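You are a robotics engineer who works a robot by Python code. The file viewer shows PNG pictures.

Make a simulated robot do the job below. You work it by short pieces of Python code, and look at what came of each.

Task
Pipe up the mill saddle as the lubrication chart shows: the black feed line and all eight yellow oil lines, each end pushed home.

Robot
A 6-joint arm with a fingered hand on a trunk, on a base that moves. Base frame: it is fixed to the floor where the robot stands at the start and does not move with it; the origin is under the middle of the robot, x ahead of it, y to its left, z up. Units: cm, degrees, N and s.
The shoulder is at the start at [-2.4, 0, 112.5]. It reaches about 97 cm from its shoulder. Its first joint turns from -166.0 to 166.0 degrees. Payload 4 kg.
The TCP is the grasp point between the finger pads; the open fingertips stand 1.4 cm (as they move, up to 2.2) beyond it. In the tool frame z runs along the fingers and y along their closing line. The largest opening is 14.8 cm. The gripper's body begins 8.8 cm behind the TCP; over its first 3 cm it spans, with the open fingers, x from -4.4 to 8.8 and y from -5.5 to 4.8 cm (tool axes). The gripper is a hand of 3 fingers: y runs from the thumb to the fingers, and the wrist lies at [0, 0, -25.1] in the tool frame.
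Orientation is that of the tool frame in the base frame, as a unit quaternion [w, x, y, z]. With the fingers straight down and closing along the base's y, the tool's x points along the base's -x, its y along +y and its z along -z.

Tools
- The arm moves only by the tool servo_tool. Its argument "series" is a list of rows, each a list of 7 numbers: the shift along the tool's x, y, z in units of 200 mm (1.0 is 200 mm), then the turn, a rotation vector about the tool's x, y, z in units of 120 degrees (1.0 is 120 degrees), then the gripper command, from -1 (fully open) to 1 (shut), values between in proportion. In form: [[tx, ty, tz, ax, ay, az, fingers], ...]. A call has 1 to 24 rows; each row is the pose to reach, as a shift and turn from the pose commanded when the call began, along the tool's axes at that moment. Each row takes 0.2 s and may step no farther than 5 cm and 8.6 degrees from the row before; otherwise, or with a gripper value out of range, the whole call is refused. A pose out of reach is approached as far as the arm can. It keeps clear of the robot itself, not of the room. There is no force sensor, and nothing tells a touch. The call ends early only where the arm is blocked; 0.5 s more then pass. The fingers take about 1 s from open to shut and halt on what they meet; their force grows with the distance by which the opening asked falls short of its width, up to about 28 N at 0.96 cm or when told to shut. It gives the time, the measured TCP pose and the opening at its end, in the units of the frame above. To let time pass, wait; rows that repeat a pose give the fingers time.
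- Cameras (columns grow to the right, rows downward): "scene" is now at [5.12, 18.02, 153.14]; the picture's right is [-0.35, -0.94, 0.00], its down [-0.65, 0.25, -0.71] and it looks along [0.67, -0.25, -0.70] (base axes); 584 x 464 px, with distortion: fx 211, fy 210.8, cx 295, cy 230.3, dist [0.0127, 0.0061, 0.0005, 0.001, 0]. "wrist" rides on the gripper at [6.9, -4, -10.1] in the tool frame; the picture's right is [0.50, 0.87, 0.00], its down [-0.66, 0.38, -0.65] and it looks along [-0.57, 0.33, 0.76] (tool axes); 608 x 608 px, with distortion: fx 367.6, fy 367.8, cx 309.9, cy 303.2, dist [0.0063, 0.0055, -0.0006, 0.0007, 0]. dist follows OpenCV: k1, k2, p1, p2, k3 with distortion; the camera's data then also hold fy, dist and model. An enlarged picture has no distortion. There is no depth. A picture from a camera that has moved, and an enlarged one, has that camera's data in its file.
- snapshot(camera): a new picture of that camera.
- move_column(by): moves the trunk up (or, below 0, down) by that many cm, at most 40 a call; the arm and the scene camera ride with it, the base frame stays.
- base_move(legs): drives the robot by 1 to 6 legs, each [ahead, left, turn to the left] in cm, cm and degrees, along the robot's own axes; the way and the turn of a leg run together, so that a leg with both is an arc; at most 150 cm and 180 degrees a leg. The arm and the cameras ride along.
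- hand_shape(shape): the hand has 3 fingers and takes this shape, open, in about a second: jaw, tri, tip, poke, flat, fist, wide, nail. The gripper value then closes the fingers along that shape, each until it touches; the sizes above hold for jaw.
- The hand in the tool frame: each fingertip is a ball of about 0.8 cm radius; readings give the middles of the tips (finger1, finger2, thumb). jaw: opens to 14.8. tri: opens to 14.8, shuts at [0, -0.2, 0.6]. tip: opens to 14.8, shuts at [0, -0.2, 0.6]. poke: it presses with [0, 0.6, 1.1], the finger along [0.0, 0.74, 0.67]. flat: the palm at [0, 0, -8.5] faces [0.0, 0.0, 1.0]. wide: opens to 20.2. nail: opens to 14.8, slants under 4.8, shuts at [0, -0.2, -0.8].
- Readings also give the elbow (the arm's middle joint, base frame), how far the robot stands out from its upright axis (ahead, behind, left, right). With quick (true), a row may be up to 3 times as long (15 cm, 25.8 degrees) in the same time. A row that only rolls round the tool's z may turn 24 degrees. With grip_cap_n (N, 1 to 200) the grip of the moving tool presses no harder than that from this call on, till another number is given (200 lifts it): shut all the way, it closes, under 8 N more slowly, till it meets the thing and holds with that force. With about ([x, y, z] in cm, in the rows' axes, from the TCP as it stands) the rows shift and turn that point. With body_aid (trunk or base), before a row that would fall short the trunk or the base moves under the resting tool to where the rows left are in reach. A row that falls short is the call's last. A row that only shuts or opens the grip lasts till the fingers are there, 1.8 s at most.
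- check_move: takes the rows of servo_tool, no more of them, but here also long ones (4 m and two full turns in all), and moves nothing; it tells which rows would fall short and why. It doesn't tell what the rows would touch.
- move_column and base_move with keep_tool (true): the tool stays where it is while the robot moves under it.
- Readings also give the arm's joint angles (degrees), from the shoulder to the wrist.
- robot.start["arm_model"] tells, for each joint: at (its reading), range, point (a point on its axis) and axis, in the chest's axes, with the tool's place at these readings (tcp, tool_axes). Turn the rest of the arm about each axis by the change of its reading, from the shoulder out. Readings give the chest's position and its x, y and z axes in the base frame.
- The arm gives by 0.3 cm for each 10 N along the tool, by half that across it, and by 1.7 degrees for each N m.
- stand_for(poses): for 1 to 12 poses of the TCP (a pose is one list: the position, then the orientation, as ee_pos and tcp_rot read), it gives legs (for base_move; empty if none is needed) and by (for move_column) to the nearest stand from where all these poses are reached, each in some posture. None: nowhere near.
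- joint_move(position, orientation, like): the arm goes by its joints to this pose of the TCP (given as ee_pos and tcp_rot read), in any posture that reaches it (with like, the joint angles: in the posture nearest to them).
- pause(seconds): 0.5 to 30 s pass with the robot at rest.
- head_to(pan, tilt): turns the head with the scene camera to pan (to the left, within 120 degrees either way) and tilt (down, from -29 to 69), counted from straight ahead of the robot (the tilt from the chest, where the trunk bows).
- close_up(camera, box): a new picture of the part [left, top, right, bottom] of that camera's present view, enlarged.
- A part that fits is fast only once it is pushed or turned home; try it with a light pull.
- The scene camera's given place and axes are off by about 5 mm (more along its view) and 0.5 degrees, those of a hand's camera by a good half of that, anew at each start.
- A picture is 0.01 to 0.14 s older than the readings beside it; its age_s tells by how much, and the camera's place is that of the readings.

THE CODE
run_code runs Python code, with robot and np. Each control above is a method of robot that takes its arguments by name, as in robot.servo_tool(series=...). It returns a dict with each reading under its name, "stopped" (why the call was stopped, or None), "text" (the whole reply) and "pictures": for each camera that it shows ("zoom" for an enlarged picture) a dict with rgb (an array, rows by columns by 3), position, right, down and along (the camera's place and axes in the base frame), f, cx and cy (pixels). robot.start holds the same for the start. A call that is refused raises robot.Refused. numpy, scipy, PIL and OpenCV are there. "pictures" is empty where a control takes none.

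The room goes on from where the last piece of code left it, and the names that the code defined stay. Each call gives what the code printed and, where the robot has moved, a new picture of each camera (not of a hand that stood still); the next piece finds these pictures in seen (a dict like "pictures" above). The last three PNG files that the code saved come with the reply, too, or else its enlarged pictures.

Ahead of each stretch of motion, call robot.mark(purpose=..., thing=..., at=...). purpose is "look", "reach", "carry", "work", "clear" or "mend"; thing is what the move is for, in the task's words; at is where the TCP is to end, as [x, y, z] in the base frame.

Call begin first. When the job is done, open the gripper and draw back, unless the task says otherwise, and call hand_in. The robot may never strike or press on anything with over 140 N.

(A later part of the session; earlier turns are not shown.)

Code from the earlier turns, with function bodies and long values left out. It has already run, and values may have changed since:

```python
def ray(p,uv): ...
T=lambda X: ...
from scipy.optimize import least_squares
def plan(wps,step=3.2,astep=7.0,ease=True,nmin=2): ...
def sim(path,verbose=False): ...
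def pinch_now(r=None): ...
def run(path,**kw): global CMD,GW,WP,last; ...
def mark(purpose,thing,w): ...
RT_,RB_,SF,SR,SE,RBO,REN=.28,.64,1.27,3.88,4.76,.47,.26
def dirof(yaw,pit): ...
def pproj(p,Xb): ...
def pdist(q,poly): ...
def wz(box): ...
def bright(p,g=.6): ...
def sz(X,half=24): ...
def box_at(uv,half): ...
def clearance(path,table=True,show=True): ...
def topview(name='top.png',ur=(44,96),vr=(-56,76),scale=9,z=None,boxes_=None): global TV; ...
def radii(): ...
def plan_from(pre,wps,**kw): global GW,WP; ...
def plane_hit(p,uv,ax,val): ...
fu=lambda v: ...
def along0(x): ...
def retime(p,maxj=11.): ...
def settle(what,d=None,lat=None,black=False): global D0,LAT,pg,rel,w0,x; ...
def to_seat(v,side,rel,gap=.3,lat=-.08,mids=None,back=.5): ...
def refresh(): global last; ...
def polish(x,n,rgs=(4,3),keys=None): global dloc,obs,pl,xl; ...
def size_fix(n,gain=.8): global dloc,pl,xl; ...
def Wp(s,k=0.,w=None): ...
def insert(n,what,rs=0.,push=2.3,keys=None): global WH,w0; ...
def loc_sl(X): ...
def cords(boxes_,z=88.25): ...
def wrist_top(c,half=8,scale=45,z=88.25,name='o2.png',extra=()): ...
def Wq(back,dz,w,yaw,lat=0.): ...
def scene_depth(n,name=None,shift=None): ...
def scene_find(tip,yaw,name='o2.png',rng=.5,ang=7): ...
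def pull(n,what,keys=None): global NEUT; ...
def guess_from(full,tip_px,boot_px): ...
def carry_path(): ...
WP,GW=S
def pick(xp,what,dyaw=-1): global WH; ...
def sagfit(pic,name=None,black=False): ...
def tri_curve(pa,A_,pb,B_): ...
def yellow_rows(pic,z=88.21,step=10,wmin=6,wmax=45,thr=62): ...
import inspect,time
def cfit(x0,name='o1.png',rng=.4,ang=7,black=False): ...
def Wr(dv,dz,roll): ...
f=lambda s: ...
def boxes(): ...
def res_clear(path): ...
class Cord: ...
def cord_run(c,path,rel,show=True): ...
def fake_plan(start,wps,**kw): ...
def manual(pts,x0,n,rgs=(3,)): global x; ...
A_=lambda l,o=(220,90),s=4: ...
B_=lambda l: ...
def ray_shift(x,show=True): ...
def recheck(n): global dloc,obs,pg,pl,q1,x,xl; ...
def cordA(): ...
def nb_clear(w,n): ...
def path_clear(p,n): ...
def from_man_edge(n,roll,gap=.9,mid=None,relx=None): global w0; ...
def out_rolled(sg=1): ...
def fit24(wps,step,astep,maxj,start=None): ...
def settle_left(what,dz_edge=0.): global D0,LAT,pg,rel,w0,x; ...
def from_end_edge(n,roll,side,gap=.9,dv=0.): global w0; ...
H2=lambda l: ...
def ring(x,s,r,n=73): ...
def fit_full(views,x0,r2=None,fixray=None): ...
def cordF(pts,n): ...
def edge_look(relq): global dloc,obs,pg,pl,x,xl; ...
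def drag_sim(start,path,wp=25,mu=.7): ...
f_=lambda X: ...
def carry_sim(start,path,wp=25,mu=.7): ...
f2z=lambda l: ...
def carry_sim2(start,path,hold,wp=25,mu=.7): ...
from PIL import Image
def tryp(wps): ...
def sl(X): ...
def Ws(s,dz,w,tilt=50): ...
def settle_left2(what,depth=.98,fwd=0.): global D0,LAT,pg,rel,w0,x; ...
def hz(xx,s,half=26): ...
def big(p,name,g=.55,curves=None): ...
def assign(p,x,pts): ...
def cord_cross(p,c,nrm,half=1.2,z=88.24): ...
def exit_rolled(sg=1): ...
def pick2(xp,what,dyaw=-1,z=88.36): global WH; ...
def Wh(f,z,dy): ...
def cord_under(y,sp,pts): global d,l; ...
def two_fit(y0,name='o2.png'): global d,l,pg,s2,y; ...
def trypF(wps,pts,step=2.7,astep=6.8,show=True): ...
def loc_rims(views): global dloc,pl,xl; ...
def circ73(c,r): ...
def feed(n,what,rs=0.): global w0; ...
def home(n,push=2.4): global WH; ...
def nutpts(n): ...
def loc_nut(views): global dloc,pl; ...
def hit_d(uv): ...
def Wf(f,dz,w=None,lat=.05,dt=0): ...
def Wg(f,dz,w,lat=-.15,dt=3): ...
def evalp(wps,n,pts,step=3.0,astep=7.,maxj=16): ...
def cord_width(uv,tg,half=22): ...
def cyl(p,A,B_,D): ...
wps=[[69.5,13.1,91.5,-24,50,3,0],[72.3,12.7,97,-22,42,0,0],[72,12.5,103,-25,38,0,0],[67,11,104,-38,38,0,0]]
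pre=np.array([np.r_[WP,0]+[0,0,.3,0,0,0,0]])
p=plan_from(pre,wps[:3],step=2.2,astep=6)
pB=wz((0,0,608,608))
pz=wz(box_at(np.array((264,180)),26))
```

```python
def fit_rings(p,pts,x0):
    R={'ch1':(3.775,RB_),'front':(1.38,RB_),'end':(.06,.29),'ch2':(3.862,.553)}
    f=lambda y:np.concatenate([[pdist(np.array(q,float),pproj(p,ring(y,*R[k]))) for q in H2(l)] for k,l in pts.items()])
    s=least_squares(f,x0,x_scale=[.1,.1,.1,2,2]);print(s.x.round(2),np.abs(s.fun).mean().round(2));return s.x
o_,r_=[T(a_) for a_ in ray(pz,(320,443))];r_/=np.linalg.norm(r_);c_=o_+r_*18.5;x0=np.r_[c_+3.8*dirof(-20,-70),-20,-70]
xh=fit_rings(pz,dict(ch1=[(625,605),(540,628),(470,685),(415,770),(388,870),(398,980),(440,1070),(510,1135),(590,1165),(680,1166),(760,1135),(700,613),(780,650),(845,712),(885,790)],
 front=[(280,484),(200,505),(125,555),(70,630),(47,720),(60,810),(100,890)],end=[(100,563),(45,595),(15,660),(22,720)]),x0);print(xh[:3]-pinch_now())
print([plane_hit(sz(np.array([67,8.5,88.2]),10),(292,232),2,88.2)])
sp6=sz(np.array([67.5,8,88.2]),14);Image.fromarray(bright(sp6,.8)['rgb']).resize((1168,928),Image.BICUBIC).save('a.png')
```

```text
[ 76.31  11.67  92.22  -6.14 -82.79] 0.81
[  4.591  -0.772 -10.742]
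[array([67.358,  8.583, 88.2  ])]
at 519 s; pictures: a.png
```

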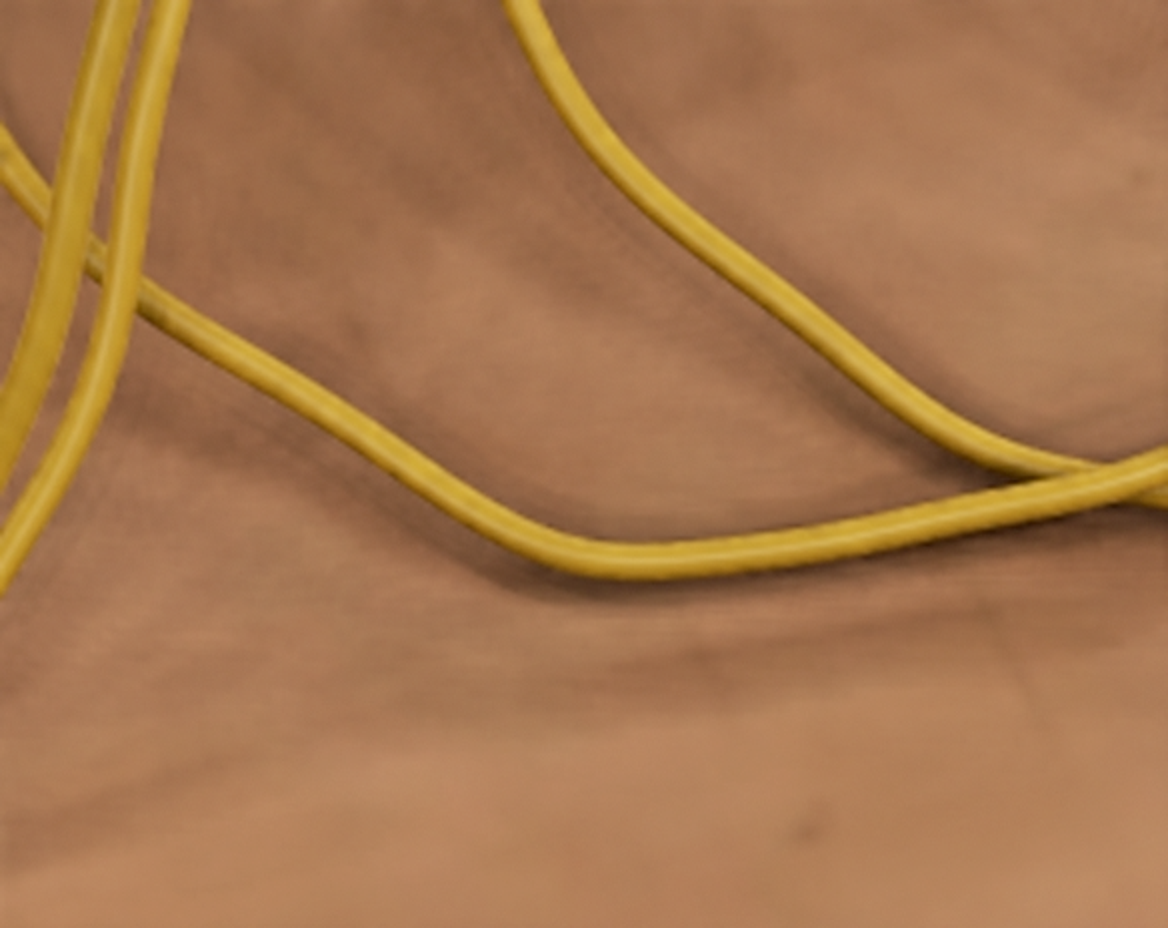

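```python
import inspect, linecache
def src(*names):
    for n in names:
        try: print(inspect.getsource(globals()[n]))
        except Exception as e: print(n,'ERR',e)
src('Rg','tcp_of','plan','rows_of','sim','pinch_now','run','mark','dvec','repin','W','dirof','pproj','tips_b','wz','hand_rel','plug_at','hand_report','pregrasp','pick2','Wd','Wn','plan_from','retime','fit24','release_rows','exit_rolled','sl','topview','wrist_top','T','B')
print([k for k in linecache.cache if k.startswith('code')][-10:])
```

```text
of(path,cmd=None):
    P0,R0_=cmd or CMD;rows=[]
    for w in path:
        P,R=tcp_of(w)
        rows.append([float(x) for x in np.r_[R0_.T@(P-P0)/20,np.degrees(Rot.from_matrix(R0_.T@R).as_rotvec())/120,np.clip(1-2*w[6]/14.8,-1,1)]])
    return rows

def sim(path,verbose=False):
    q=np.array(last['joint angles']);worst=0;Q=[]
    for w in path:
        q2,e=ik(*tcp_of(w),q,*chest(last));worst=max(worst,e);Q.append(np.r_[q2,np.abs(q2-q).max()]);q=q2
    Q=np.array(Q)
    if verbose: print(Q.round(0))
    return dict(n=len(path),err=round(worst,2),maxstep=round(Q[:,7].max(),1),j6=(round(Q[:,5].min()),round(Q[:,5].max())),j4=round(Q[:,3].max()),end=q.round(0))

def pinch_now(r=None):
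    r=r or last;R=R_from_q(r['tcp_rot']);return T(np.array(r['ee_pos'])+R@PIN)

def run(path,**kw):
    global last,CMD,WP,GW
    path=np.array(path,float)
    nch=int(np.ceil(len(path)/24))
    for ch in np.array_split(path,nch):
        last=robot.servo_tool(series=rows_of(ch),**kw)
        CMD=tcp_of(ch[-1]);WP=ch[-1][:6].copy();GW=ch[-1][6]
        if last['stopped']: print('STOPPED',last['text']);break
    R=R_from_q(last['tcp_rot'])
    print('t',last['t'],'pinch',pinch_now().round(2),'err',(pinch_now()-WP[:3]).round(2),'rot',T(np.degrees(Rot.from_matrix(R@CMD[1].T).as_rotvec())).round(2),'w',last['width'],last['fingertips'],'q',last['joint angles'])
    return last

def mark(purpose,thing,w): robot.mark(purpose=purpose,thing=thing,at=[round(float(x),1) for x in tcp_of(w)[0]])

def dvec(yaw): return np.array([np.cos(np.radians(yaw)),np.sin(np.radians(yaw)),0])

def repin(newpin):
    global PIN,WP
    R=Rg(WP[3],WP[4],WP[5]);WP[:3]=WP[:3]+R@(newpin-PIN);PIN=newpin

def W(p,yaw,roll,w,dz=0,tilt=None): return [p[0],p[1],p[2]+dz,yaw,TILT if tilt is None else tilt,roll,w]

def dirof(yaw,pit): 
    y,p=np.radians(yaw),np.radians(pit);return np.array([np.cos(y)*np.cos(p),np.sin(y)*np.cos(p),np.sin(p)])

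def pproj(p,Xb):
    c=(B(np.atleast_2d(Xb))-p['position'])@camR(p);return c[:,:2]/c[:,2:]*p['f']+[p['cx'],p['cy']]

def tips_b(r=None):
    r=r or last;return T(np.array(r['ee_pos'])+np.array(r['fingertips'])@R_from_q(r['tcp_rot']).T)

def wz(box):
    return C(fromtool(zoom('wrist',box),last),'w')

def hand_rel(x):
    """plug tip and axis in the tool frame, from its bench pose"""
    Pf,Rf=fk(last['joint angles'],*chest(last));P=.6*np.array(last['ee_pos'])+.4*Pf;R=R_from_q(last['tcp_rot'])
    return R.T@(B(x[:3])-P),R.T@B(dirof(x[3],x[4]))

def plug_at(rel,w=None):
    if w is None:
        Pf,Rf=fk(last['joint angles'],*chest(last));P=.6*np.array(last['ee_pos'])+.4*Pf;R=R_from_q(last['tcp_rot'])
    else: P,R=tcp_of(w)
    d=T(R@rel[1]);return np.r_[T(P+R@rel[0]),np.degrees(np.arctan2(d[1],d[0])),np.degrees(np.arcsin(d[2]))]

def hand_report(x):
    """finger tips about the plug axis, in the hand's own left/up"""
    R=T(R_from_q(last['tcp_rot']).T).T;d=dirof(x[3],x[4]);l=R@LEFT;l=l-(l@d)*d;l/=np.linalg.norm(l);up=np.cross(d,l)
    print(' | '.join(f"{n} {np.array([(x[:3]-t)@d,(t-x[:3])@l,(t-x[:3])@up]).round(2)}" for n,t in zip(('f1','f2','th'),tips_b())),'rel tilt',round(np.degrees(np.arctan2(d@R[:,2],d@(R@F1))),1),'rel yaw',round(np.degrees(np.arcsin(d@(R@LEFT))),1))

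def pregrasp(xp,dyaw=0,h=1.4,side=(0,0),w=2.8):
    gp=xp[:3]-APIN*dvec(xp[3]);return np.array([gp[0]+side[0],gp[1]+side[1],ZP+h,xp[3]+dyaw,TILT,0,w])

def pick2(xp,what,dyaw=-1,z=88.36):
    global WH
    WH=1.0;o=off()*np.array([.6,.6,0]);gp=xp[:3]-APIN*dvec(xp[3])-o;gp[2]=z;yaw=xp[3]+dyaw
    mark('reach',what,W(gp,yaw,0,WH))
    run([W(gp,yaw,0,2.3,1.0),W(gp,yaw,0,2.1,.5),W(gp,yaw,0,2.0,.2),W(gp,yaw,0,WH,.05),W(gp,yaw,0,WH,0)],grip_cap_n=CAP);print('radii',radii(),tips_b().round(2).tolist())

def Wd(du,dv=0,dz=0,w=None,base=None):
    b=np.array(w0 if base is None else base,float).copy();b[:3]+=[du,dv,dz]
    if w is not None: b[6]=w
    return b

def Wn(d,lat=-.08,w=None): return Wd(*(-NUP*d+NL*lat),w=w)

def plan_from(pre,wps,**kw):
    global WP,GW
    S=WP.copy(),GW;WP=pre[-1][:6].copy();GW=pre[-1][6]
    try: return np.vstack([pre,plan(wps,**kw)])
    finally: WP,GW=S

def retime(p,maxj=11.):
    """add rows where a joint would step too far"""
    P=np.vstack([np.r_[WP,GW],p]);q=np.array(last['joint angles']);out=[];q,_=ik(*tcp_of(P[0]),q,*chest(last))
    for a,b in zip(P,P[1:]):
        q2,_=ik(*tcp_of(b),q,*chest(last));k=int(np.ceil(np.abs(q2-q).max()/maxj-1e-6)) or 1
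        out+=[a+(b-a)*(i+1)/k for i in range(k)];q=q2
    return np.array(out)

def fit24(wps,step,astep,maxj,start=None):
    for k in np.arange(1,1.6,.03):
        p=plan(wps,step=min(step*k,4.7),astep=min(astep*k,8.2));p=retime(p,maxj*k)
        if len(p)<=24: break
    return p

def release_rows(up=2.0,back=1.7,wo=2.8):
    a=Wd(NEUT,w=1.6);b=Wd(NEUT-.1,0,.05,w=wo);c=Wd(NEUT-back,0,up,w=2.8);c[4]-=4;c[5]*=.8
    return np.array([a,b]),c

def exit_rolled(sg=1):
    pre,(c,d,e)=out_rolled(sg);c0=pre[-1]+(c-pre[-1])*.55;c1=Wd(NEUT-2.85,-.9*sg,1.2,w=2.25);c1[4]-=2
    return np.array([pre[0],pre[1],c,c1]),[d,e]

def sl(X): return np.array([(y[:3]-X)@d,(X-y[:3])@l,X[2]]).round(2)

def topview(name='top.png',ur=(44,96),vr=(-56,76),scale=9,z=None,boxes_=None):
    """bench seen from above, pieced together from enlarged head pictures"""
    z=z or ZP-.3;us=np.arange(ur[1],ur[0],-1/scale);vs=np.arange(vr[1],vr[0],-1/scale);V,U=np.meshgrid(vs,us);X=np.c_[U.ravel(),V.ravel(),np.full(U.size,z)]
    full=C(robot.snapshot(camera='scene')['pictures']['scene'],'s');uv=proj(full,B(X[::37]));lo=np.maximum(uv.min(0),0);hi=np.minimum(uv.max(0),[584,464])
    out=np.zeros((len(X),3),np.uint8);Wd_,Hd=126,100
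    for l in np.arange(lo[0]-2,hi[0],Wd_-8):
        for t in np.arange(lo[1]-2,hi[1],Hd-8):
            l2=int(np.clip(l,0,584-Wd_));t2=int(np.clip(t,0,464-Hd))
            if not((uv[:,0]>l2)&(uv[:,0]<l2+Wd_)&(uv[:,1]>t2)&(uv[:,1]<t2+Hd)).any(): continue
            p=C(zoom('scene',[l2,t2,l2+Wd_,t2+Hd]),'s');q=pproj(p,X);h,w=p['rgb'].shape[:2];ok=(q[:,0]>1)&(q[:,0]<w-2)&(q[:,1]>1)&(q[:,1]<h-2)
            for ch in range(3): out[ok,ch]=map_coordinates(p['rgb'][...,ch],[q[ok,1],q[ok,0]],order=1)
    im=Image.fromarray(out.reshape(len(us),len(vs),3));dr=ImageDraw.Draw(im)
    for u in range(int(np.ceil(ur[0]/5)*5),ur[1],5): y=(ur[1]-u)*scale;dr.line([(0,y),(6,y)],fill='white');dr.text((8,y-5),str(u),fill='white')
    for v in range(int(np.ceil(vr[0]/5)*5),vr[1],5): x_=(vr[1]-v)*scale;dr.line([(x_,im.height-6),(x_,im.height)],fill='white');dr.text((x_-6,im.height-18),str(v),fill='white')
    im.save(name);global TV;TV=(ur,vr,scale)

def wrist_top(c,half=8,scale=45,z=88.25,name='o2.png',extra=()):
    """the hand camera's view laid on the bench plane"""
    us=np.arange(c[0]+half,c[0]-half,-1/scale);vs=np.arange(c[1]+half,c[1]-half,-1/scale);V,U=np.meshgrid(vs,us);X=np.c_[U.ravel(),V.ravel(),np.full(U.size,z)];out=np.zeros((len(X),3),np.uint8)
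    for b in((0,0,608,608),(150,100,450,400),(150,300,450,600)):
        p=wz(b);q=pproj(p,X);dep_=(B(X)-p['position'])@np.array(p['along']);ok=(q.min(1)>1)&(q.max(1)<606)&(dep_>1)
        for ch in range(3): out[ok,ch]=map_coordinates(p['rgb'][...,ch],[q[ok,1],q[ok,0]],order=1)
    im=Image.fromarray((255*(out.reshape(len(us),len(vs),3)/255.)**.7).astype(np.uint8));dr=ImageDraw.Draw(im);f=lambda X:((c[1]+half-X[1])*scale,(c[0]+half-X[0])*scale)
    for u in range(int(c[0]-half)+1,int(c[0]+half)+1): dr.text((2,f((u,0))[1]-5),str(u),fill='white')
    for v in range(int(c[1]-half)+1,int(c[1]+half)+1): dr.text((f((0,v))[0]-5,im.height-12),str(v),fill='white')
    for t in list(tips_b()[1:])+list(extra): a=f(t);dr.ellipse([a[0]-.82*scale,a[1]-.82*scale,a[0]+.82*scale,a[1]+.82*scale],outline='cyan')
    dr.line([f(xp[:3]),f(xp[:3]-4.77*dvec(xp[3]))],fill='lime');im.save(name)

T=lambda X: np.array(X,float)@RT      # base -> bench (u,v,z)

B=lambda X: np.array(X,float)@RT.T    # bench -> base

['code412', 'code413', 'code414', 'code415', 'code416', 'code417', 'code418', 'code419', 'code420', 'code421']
at 519 s; pictures: none, as the robot has not moved
```

```python
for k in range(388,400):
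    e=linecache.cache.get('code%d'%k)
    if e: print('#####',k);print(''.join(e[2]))
pB=wz((0,0,608,608));Image.fromarray(bright(pB,.8)['rgb']).resize((1216,1216),Image.BICUBIC).save('a.png')
topview('top.png',ur=(44,92),vr=(-32,50),scale=14,z=88.2)
```

```text
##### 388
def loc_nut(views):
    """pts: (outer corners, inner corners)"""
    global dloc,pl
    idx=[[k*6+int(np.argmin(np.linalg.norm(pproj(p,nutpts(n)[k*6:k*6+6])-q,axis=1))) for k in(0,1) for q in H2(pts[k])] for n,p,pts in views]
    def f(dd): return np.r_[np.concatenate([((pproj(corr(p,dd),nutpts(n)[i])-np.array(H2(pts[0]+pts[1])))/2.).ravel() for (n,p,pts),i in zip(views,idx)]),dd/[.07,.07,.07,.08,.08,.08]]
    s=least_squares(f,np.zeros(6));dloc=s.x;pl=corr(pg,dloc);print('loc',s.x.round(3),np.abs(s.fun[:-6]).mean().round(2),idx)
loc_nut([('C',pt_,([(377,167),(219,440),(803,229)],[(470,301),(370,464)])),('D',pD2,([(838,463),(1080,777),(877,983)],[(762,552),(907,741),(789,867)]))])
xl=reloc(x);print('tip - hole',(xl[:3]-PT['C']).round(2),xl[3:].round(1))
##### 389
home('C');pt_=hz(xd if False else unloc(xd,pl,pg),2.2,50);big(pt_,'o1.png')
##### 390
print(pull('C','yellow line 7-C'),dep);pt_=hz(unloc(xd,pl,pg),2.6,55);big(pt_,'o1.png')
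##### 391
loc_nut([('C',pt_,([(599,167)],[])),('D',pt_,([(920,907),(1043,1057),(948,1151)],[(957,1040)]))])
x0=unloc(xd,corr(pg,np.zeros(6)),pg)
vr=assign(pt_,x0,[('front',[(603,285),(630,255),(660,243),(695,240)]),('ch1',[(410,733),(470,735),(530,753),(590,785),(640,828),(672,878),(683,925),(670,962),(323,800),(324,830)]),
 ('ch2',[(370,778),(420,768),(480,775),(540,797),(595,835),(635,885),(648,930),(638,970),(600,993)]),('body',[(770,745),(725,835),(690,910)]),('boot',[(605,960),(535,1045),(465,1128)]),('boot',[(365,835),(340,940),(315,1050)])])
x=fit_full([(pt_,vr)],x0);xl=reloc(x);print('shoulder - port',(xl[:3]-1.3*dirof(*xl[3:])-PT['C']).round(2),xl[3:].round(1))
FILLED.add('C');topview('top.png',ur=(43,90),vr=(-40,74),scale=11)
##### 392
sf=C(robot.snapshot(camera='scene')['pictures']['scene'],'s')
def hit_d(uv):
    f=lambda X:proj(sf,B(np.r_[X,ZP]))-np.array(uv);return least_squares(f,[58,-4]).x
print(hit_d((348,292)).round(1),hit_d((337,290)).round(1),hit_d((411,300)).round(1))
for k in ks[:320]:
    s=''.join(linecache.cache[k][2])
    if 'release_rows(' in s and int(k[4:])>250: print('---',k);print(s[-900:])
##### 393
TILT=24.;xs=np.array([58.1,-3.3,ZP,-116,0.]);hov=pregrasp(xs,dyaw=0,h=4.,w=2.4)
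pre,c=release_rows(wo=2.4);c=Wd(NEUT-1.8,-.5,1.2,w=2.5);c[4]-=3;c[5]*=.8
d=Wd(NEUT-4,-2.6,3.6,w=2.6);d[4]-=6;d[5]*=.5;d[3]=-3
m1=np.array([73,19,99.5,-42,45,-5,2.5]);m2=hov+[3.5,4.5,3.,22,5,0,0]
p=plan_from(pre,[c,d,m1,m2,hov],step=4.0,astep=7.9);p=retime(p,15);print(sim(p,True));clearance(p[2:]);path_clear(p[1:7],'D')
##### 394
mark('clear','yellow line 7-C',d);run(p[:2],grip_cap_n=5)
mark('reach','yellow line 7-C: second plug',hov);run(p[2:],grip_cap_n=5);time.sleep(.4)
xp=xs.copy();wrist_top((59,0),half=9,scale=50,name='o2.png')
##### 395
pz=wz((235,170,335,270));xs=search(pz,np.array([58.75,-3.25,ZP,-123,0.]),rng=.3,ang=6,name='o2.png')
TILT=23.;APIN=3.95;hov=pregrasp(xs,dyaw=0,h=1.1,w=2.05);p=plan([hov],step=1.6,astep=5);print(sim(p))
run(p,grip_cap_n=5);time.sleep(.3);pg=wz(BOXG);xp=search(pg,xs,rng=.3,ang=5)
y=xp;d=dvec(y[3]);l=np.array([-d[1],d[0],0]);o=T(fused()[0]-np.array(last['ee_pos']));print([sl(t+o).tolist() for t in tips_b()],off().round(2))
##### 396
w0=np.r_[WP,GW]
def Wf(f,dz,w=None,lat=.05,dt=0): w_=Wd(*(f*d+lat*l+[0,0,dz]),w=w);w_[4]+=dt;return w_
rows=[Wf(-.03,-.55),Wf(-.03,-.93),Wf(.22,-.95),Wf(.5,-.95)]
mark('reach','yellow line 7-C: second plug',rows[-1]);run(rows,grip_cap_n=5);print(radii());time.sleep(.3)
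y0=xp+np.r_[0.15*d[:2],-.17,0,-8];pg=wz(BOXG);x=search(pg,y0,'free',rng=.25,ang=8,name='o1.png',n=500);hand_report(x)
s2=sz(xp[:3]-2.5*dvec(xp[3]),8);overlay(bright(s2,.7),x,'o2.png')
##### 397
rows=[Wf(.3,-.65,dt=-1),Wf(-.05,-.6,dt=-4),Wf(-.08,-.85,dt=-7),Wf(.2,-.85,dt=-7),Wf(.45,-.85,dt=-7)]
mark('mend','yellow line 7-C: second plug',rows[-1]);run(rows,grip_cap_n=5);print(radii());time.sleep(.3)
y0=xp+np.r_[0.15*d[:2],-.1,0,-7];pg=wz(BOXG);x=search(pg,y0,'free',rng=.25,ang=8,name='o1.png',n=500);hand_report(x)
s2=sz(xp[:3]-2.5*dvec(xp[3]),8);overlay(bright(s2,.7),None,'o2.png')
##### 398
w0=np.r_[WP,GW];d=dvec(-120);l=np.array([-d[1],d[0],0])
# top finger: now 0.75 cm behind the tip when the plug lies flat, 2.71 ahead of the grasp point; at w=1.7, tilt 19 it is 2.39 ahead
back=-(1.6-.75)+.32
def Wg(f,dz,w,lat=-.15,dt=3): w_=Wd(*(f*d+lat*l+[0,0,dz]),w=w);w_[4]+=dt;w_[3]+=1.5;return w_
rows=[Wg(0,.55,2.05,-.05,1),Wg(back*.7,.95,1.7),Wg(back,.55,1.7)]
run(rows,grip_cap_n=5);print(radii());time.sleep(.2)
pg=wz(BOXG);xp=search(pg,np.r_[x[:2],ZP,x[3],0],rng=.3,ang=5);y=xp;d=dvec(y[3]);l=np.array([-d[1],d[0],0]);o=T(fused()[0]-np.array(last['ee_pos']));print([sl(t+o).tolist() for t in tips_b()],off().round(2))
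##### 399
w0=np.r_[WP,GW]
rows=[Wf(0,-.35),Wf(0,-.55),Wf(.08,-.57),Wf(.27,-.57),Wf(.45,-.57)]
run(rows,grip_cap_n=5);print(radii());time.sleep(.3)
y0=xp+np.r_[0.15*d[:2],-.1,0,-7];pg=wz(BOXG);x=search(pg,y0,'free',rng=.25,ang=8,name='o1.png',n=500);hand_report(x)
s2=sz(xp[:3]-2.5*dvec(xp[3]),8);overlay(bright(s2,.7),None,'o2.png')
at 519 s; pictures: a.png, top.png
```

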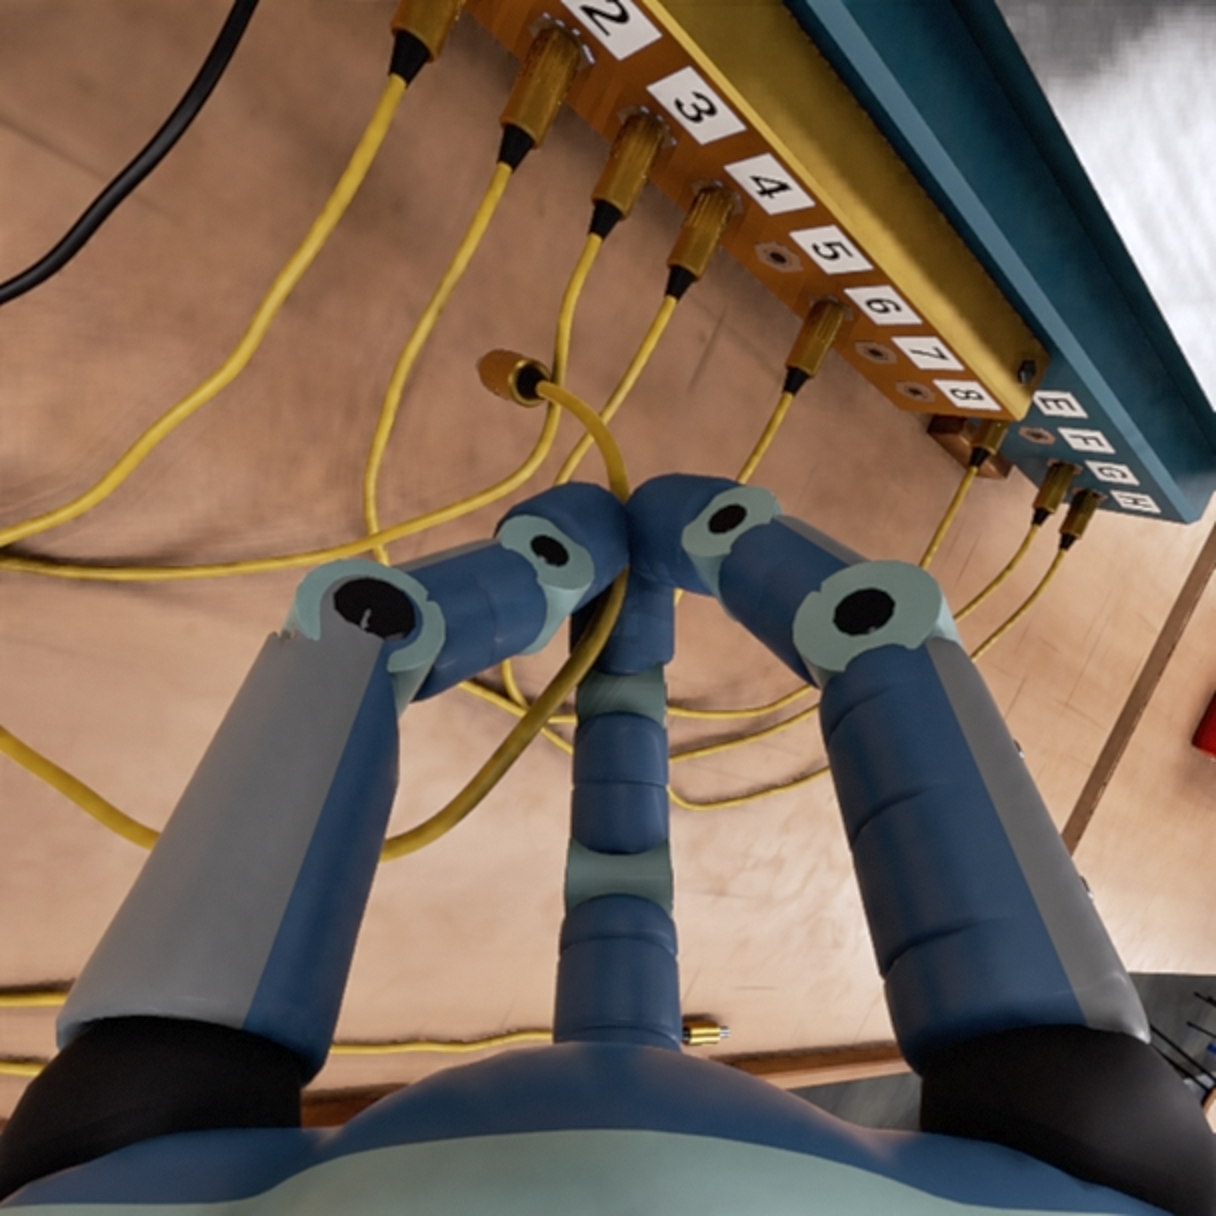

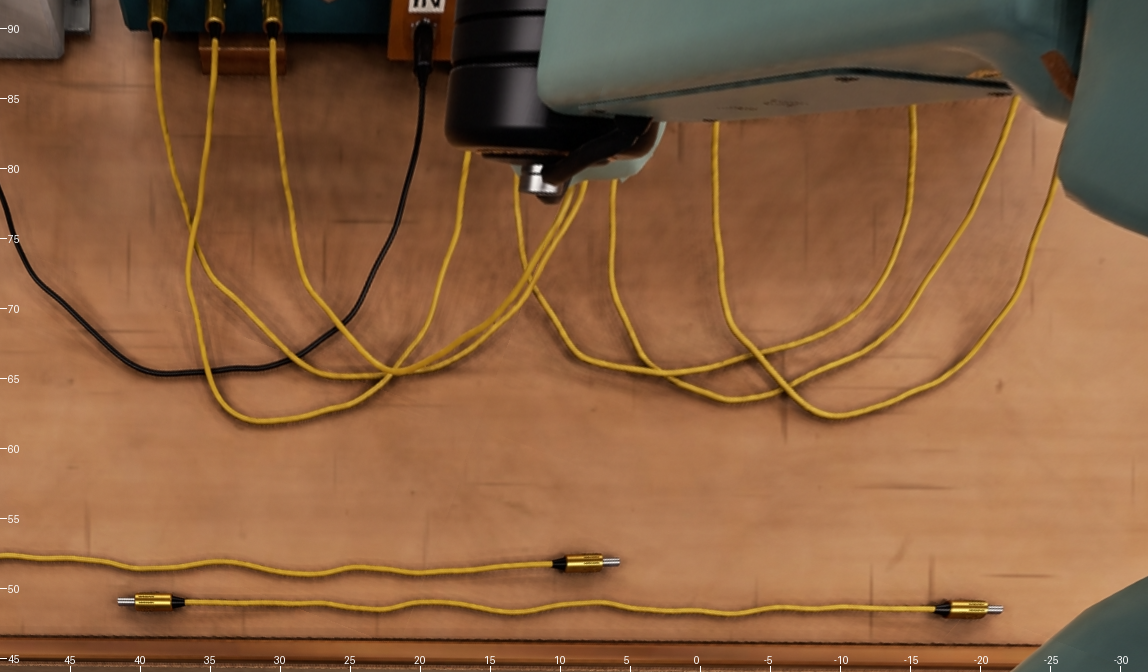

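```python
wps=[[70.3,11.9,104.0,-30,38,0,0],[66.2,10.2,102.8,-40,39,0,0],[64.5,9.4,100.0,-45,40,0,0]]
p=plan(wps,step=1.8,astep=6);p[:,6]=0;print(sim(p));clearance(p)
mark('mend','yellow line 7-C: lay the plug down for a new grip',p[-1]);run(p,grip_cap_n=7);print(radii());time.sleep(.8)
pB=wz((0,0,608,608));Image.fromarray(bright(pB,.8)['rgb']).resize((1216,1216),Image.BICUBIC).save('a.png')
sp6=sz(np.array([67.5,8,89.2]),20);Image.fromarray(bright(sp6,.8)['rgb']).resize((1168,928),Image.BICUBIC).save('o1.png')
```

```text
{'n': 8, 'err': np.float64(0.0), 'maxstep': np.float64(5.9), 'j6': (-40, -28), 'j4': 138, 'end': array([-22.,   6.,   0., 138., 103., -40.,  13.])}
clear {}
t 520.9 pinch [ 64.46   9.39 100.08] err [-0.04 -0.01  0.08] rot [0.13 0.26 0.06] w 0.01 [[0.77, 0.53, 0.77], [-0.55, 0.35, 0.65], [-0.02, -0.6, 0.66]] q [-21.9, 5.2, 0.0, 137.5, 103.8, -40.1, 11.9]
[0.93 0.65 0.6 ]
at 521 s; pictures: scene, wrist, a.png, o1.png
```

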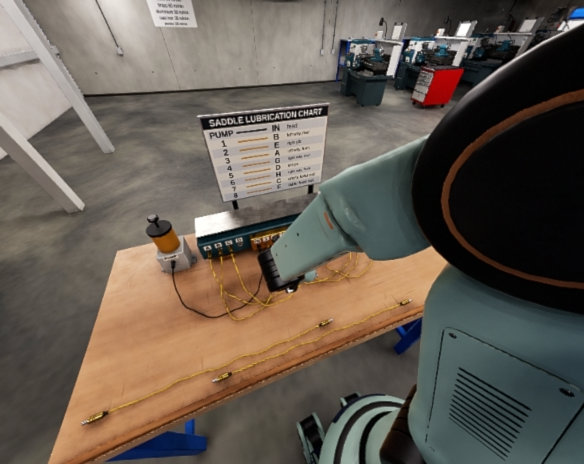

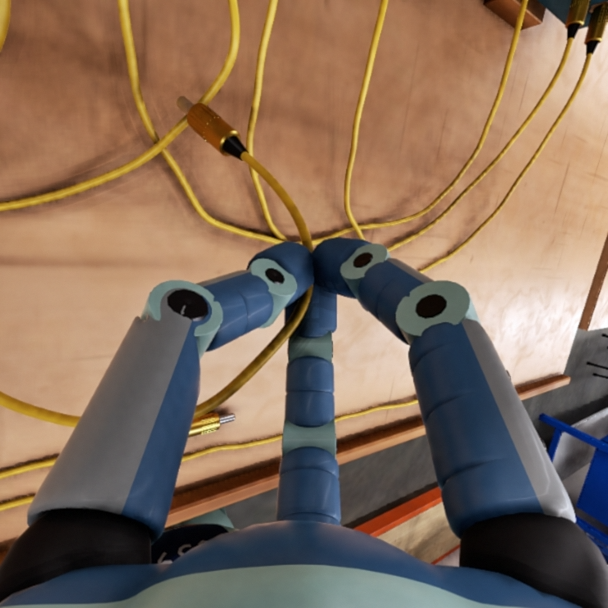

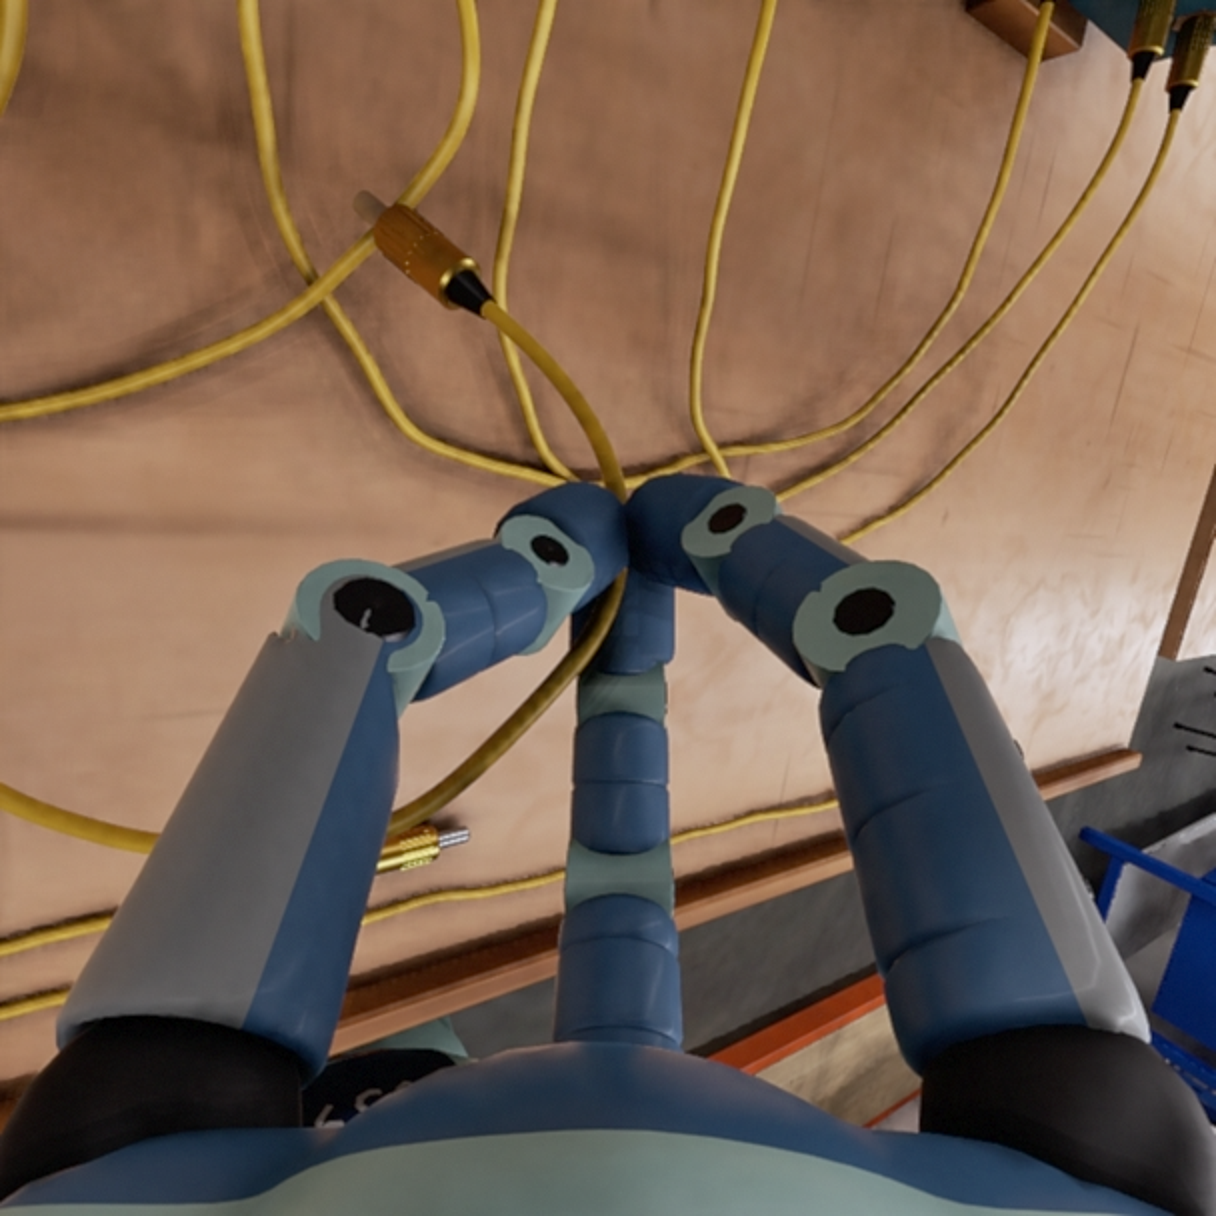

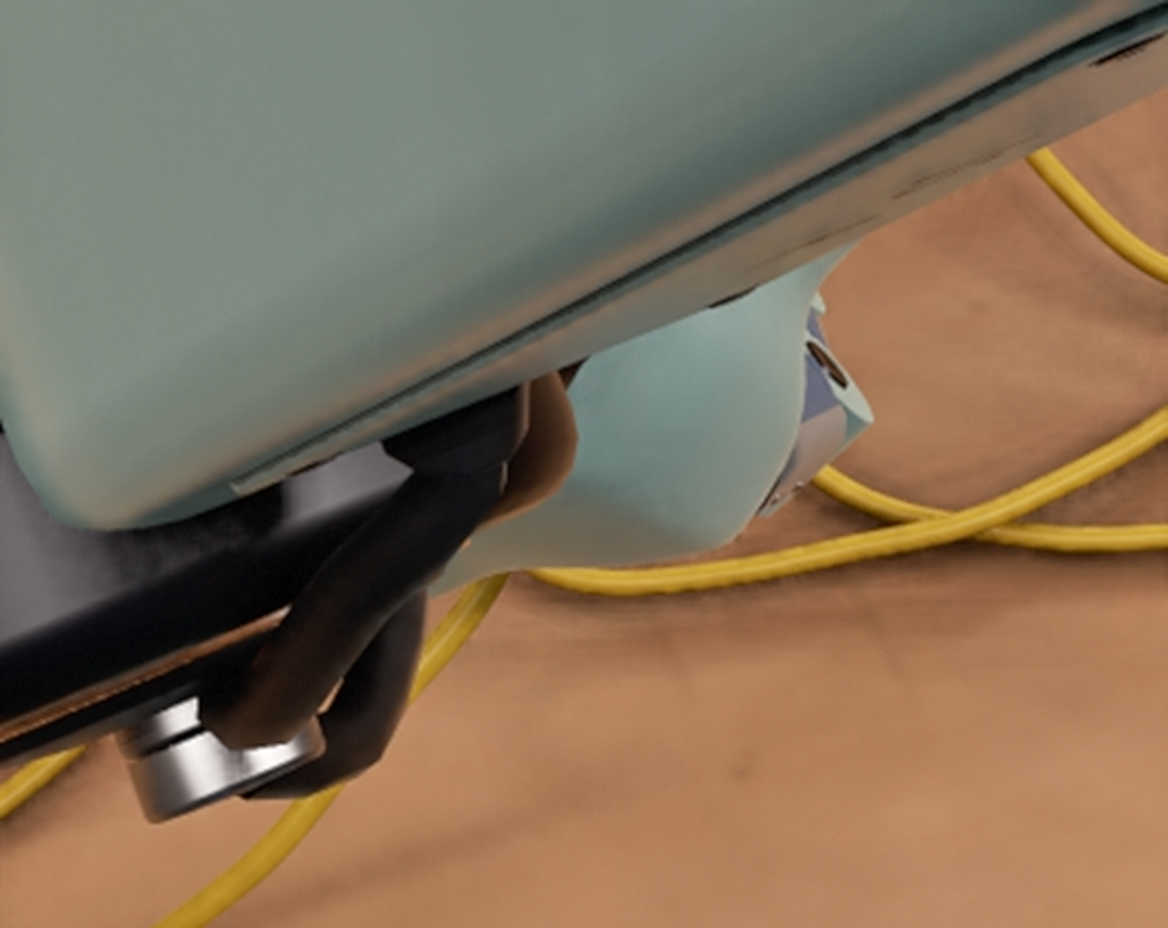

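```python
time.sleep(1.0)
pB=wz((0,0,608,608));Image.fromarray(bright(pB,.8)['rgb']).resize((1216,1216),Image.BICUBIC).save('a.png')
pz=wz(box_at(np.array((213,126)),45));big(pz,'o1.png',.6)
```

```text
at 521 s; pictures: a.png, o1.png
```

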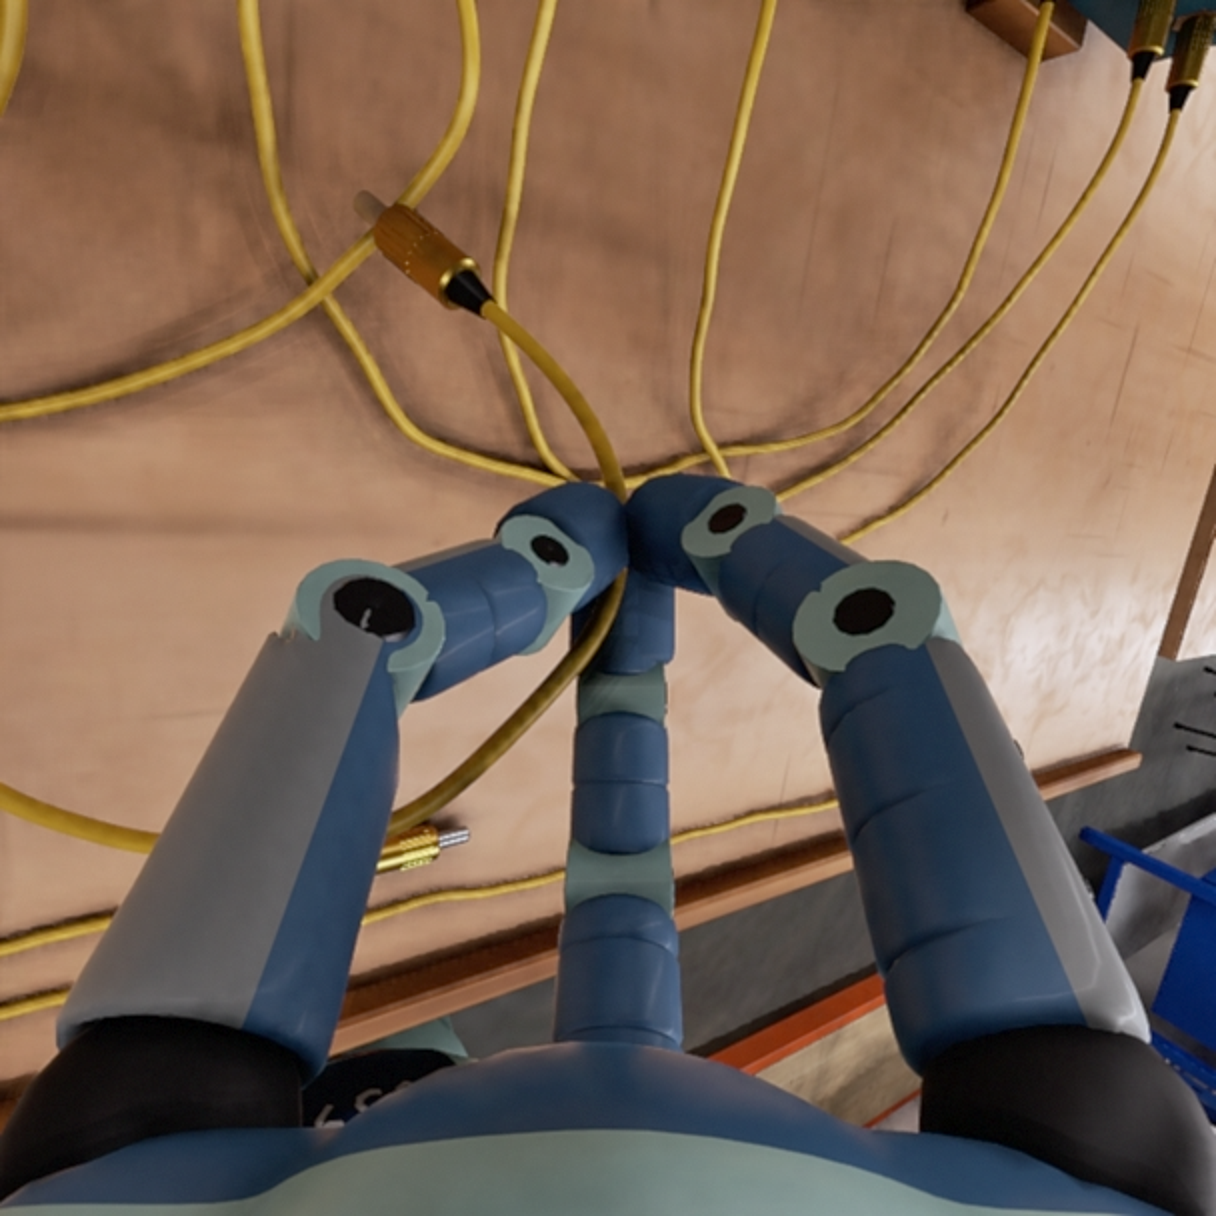

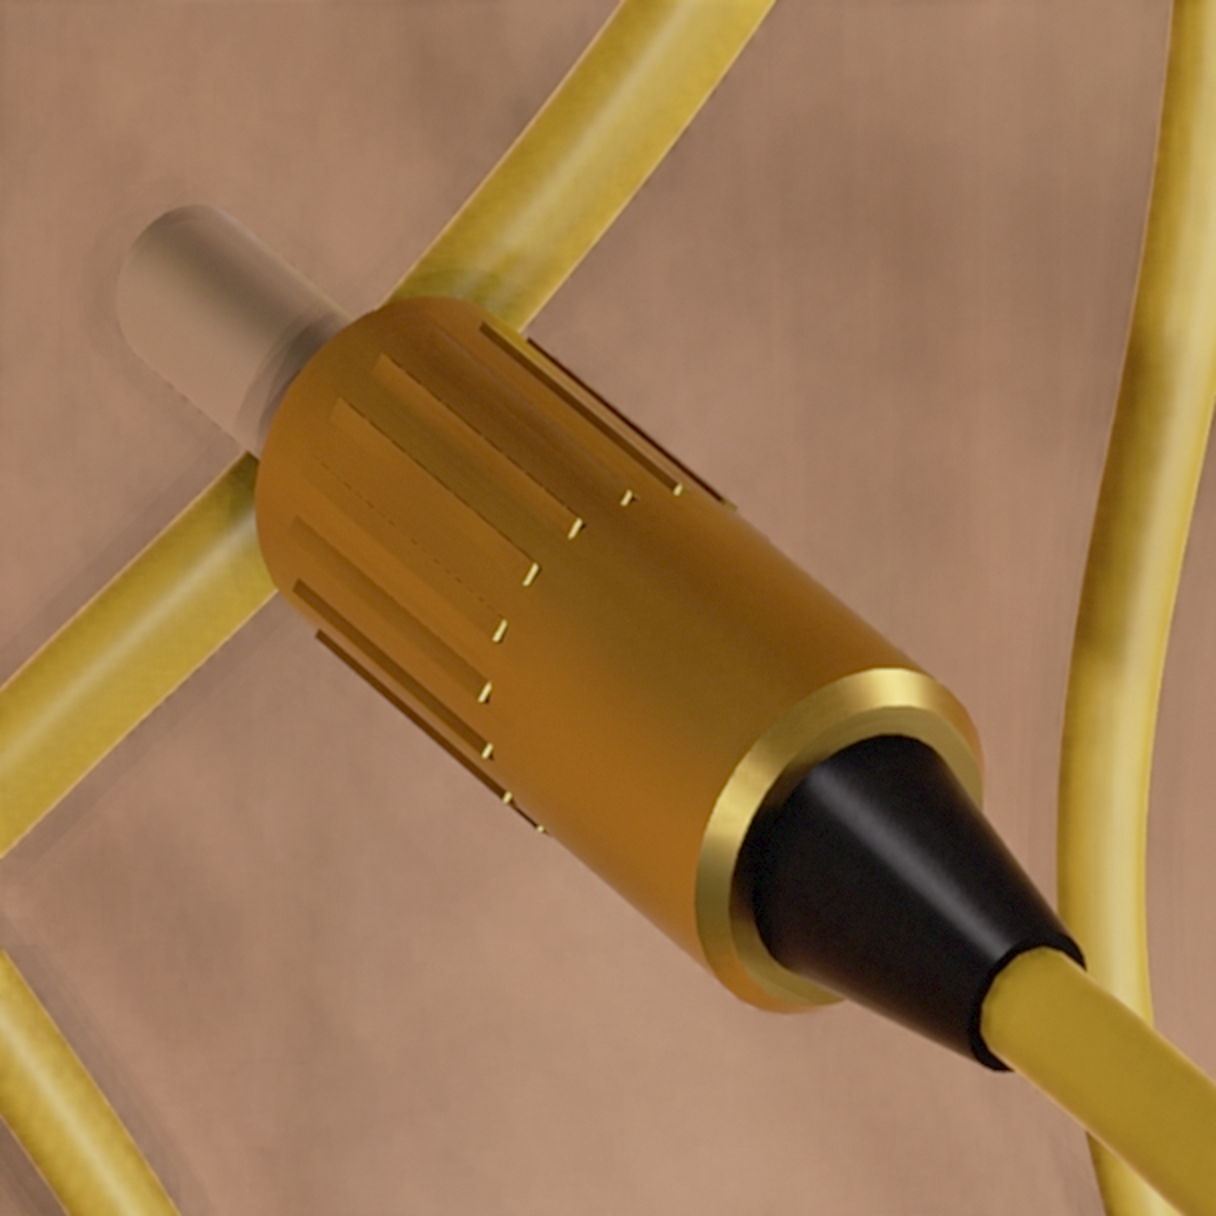

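```python
o_,r_=[T(a_) for a_ in ray(pz,(420,420))];r_/=np.linalg.norm(r_);c_=o_+r_*18.5;x0=np.r_[c_+3.8*dirof(10,-35),10,-35]
xh=fit_rings(pz,dict(ch1=[(893,668),(830,685),(770,735),(722,800),(697,875),(700,945),(735,995),(940,683),(975,730)],
 front=[(430,297),(380,308),(320,355),(275,420),(255,500),(270,570)],end=[(195,205),(150,222),(122,265),(120,320)]),x0);print(xh[:3]-pinch_now())
print('cord3',cyl(pz,[(0,690),(120,572),(245,452)],[(0,858),(140,722),(275,595)],.41),cyl(pz,[(400,288),(510,150),(620,0)],[(530,320),(655,165),(772,0)],.41))
for z in (88.24,):
    print('c2',[plane_hit(pB,q,2,z)[:2].round(1).tolist() for q in H2([(335,310),(375,375),(410,432),(450,453),(500,468),(550,481),(640,480),(700,460)])])
    print('c4',[plane_hit(pB,q,2,z)[:2].round(1).tolist() for q in H2([(503,280),(512,360),(535,435),(565,473)])])
```

```text
[ 72.29  11.18  90.09  46.62 -41.95] 7.86
[ 7.835  1.785 -9.992]
cord3 (array([ 67.96,  13.83, 101.94]), np.float64(0.979)) (array([ 69.85,  12.5 , 102.69]), np.float64(1.06))
c2 [[69.6, 11.1], [68.0, 9.9], [66.4, 8.7], [65.8, 7.4], [65.5, 5.5], [65.1, 3.6], [65.4, -0.4], [66.4, -3.2]]
c4 [[71.4, 6.0], [69.0, 5.4], [66.7, 4.3], [65.4, 3.0]]
at 521 s; pictures: none, as the robot has not moved
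```

```python
p=plan([[64.2,9.1,101.5,-45,40,0,0]],step=.9,astep=6);p[:,6]=0;print(sim(p))
run(p,grip_cap_n=7);print(radii());time.sleep(1.5)
pB=wz((0,0,608,608));Image.fromarray(bright(pB,.8)['rgb']).resize((1216,1216),Image.BICUBIC).save('a.png')
```

```text
{'n': 3, 'err': np.float64(0.0), 'maxstep': np.float64(2.0), 'j6': (-41, -40), 'j4': 138, 'end': array([-22.,   3.,   0., 138., 106., -41.,   8.])}
t 522.0 pinch [ 64.21   9.19 101.59] err [0.01 0.09 0.09] rot [ 0.27  0.25 -0.02] w 0.01 [[0.77, 0.53, 0.77], [-0.55, 0.35, 0.65], [-0.02, -0.6, 0.66]] q [-21.7, 2.6, 0.0, 137.4, 106.8, -40.7, 7.7]
[0.93 0.65 0.6 ]
at 524 s; pictures: scene, wrist, a.png
```

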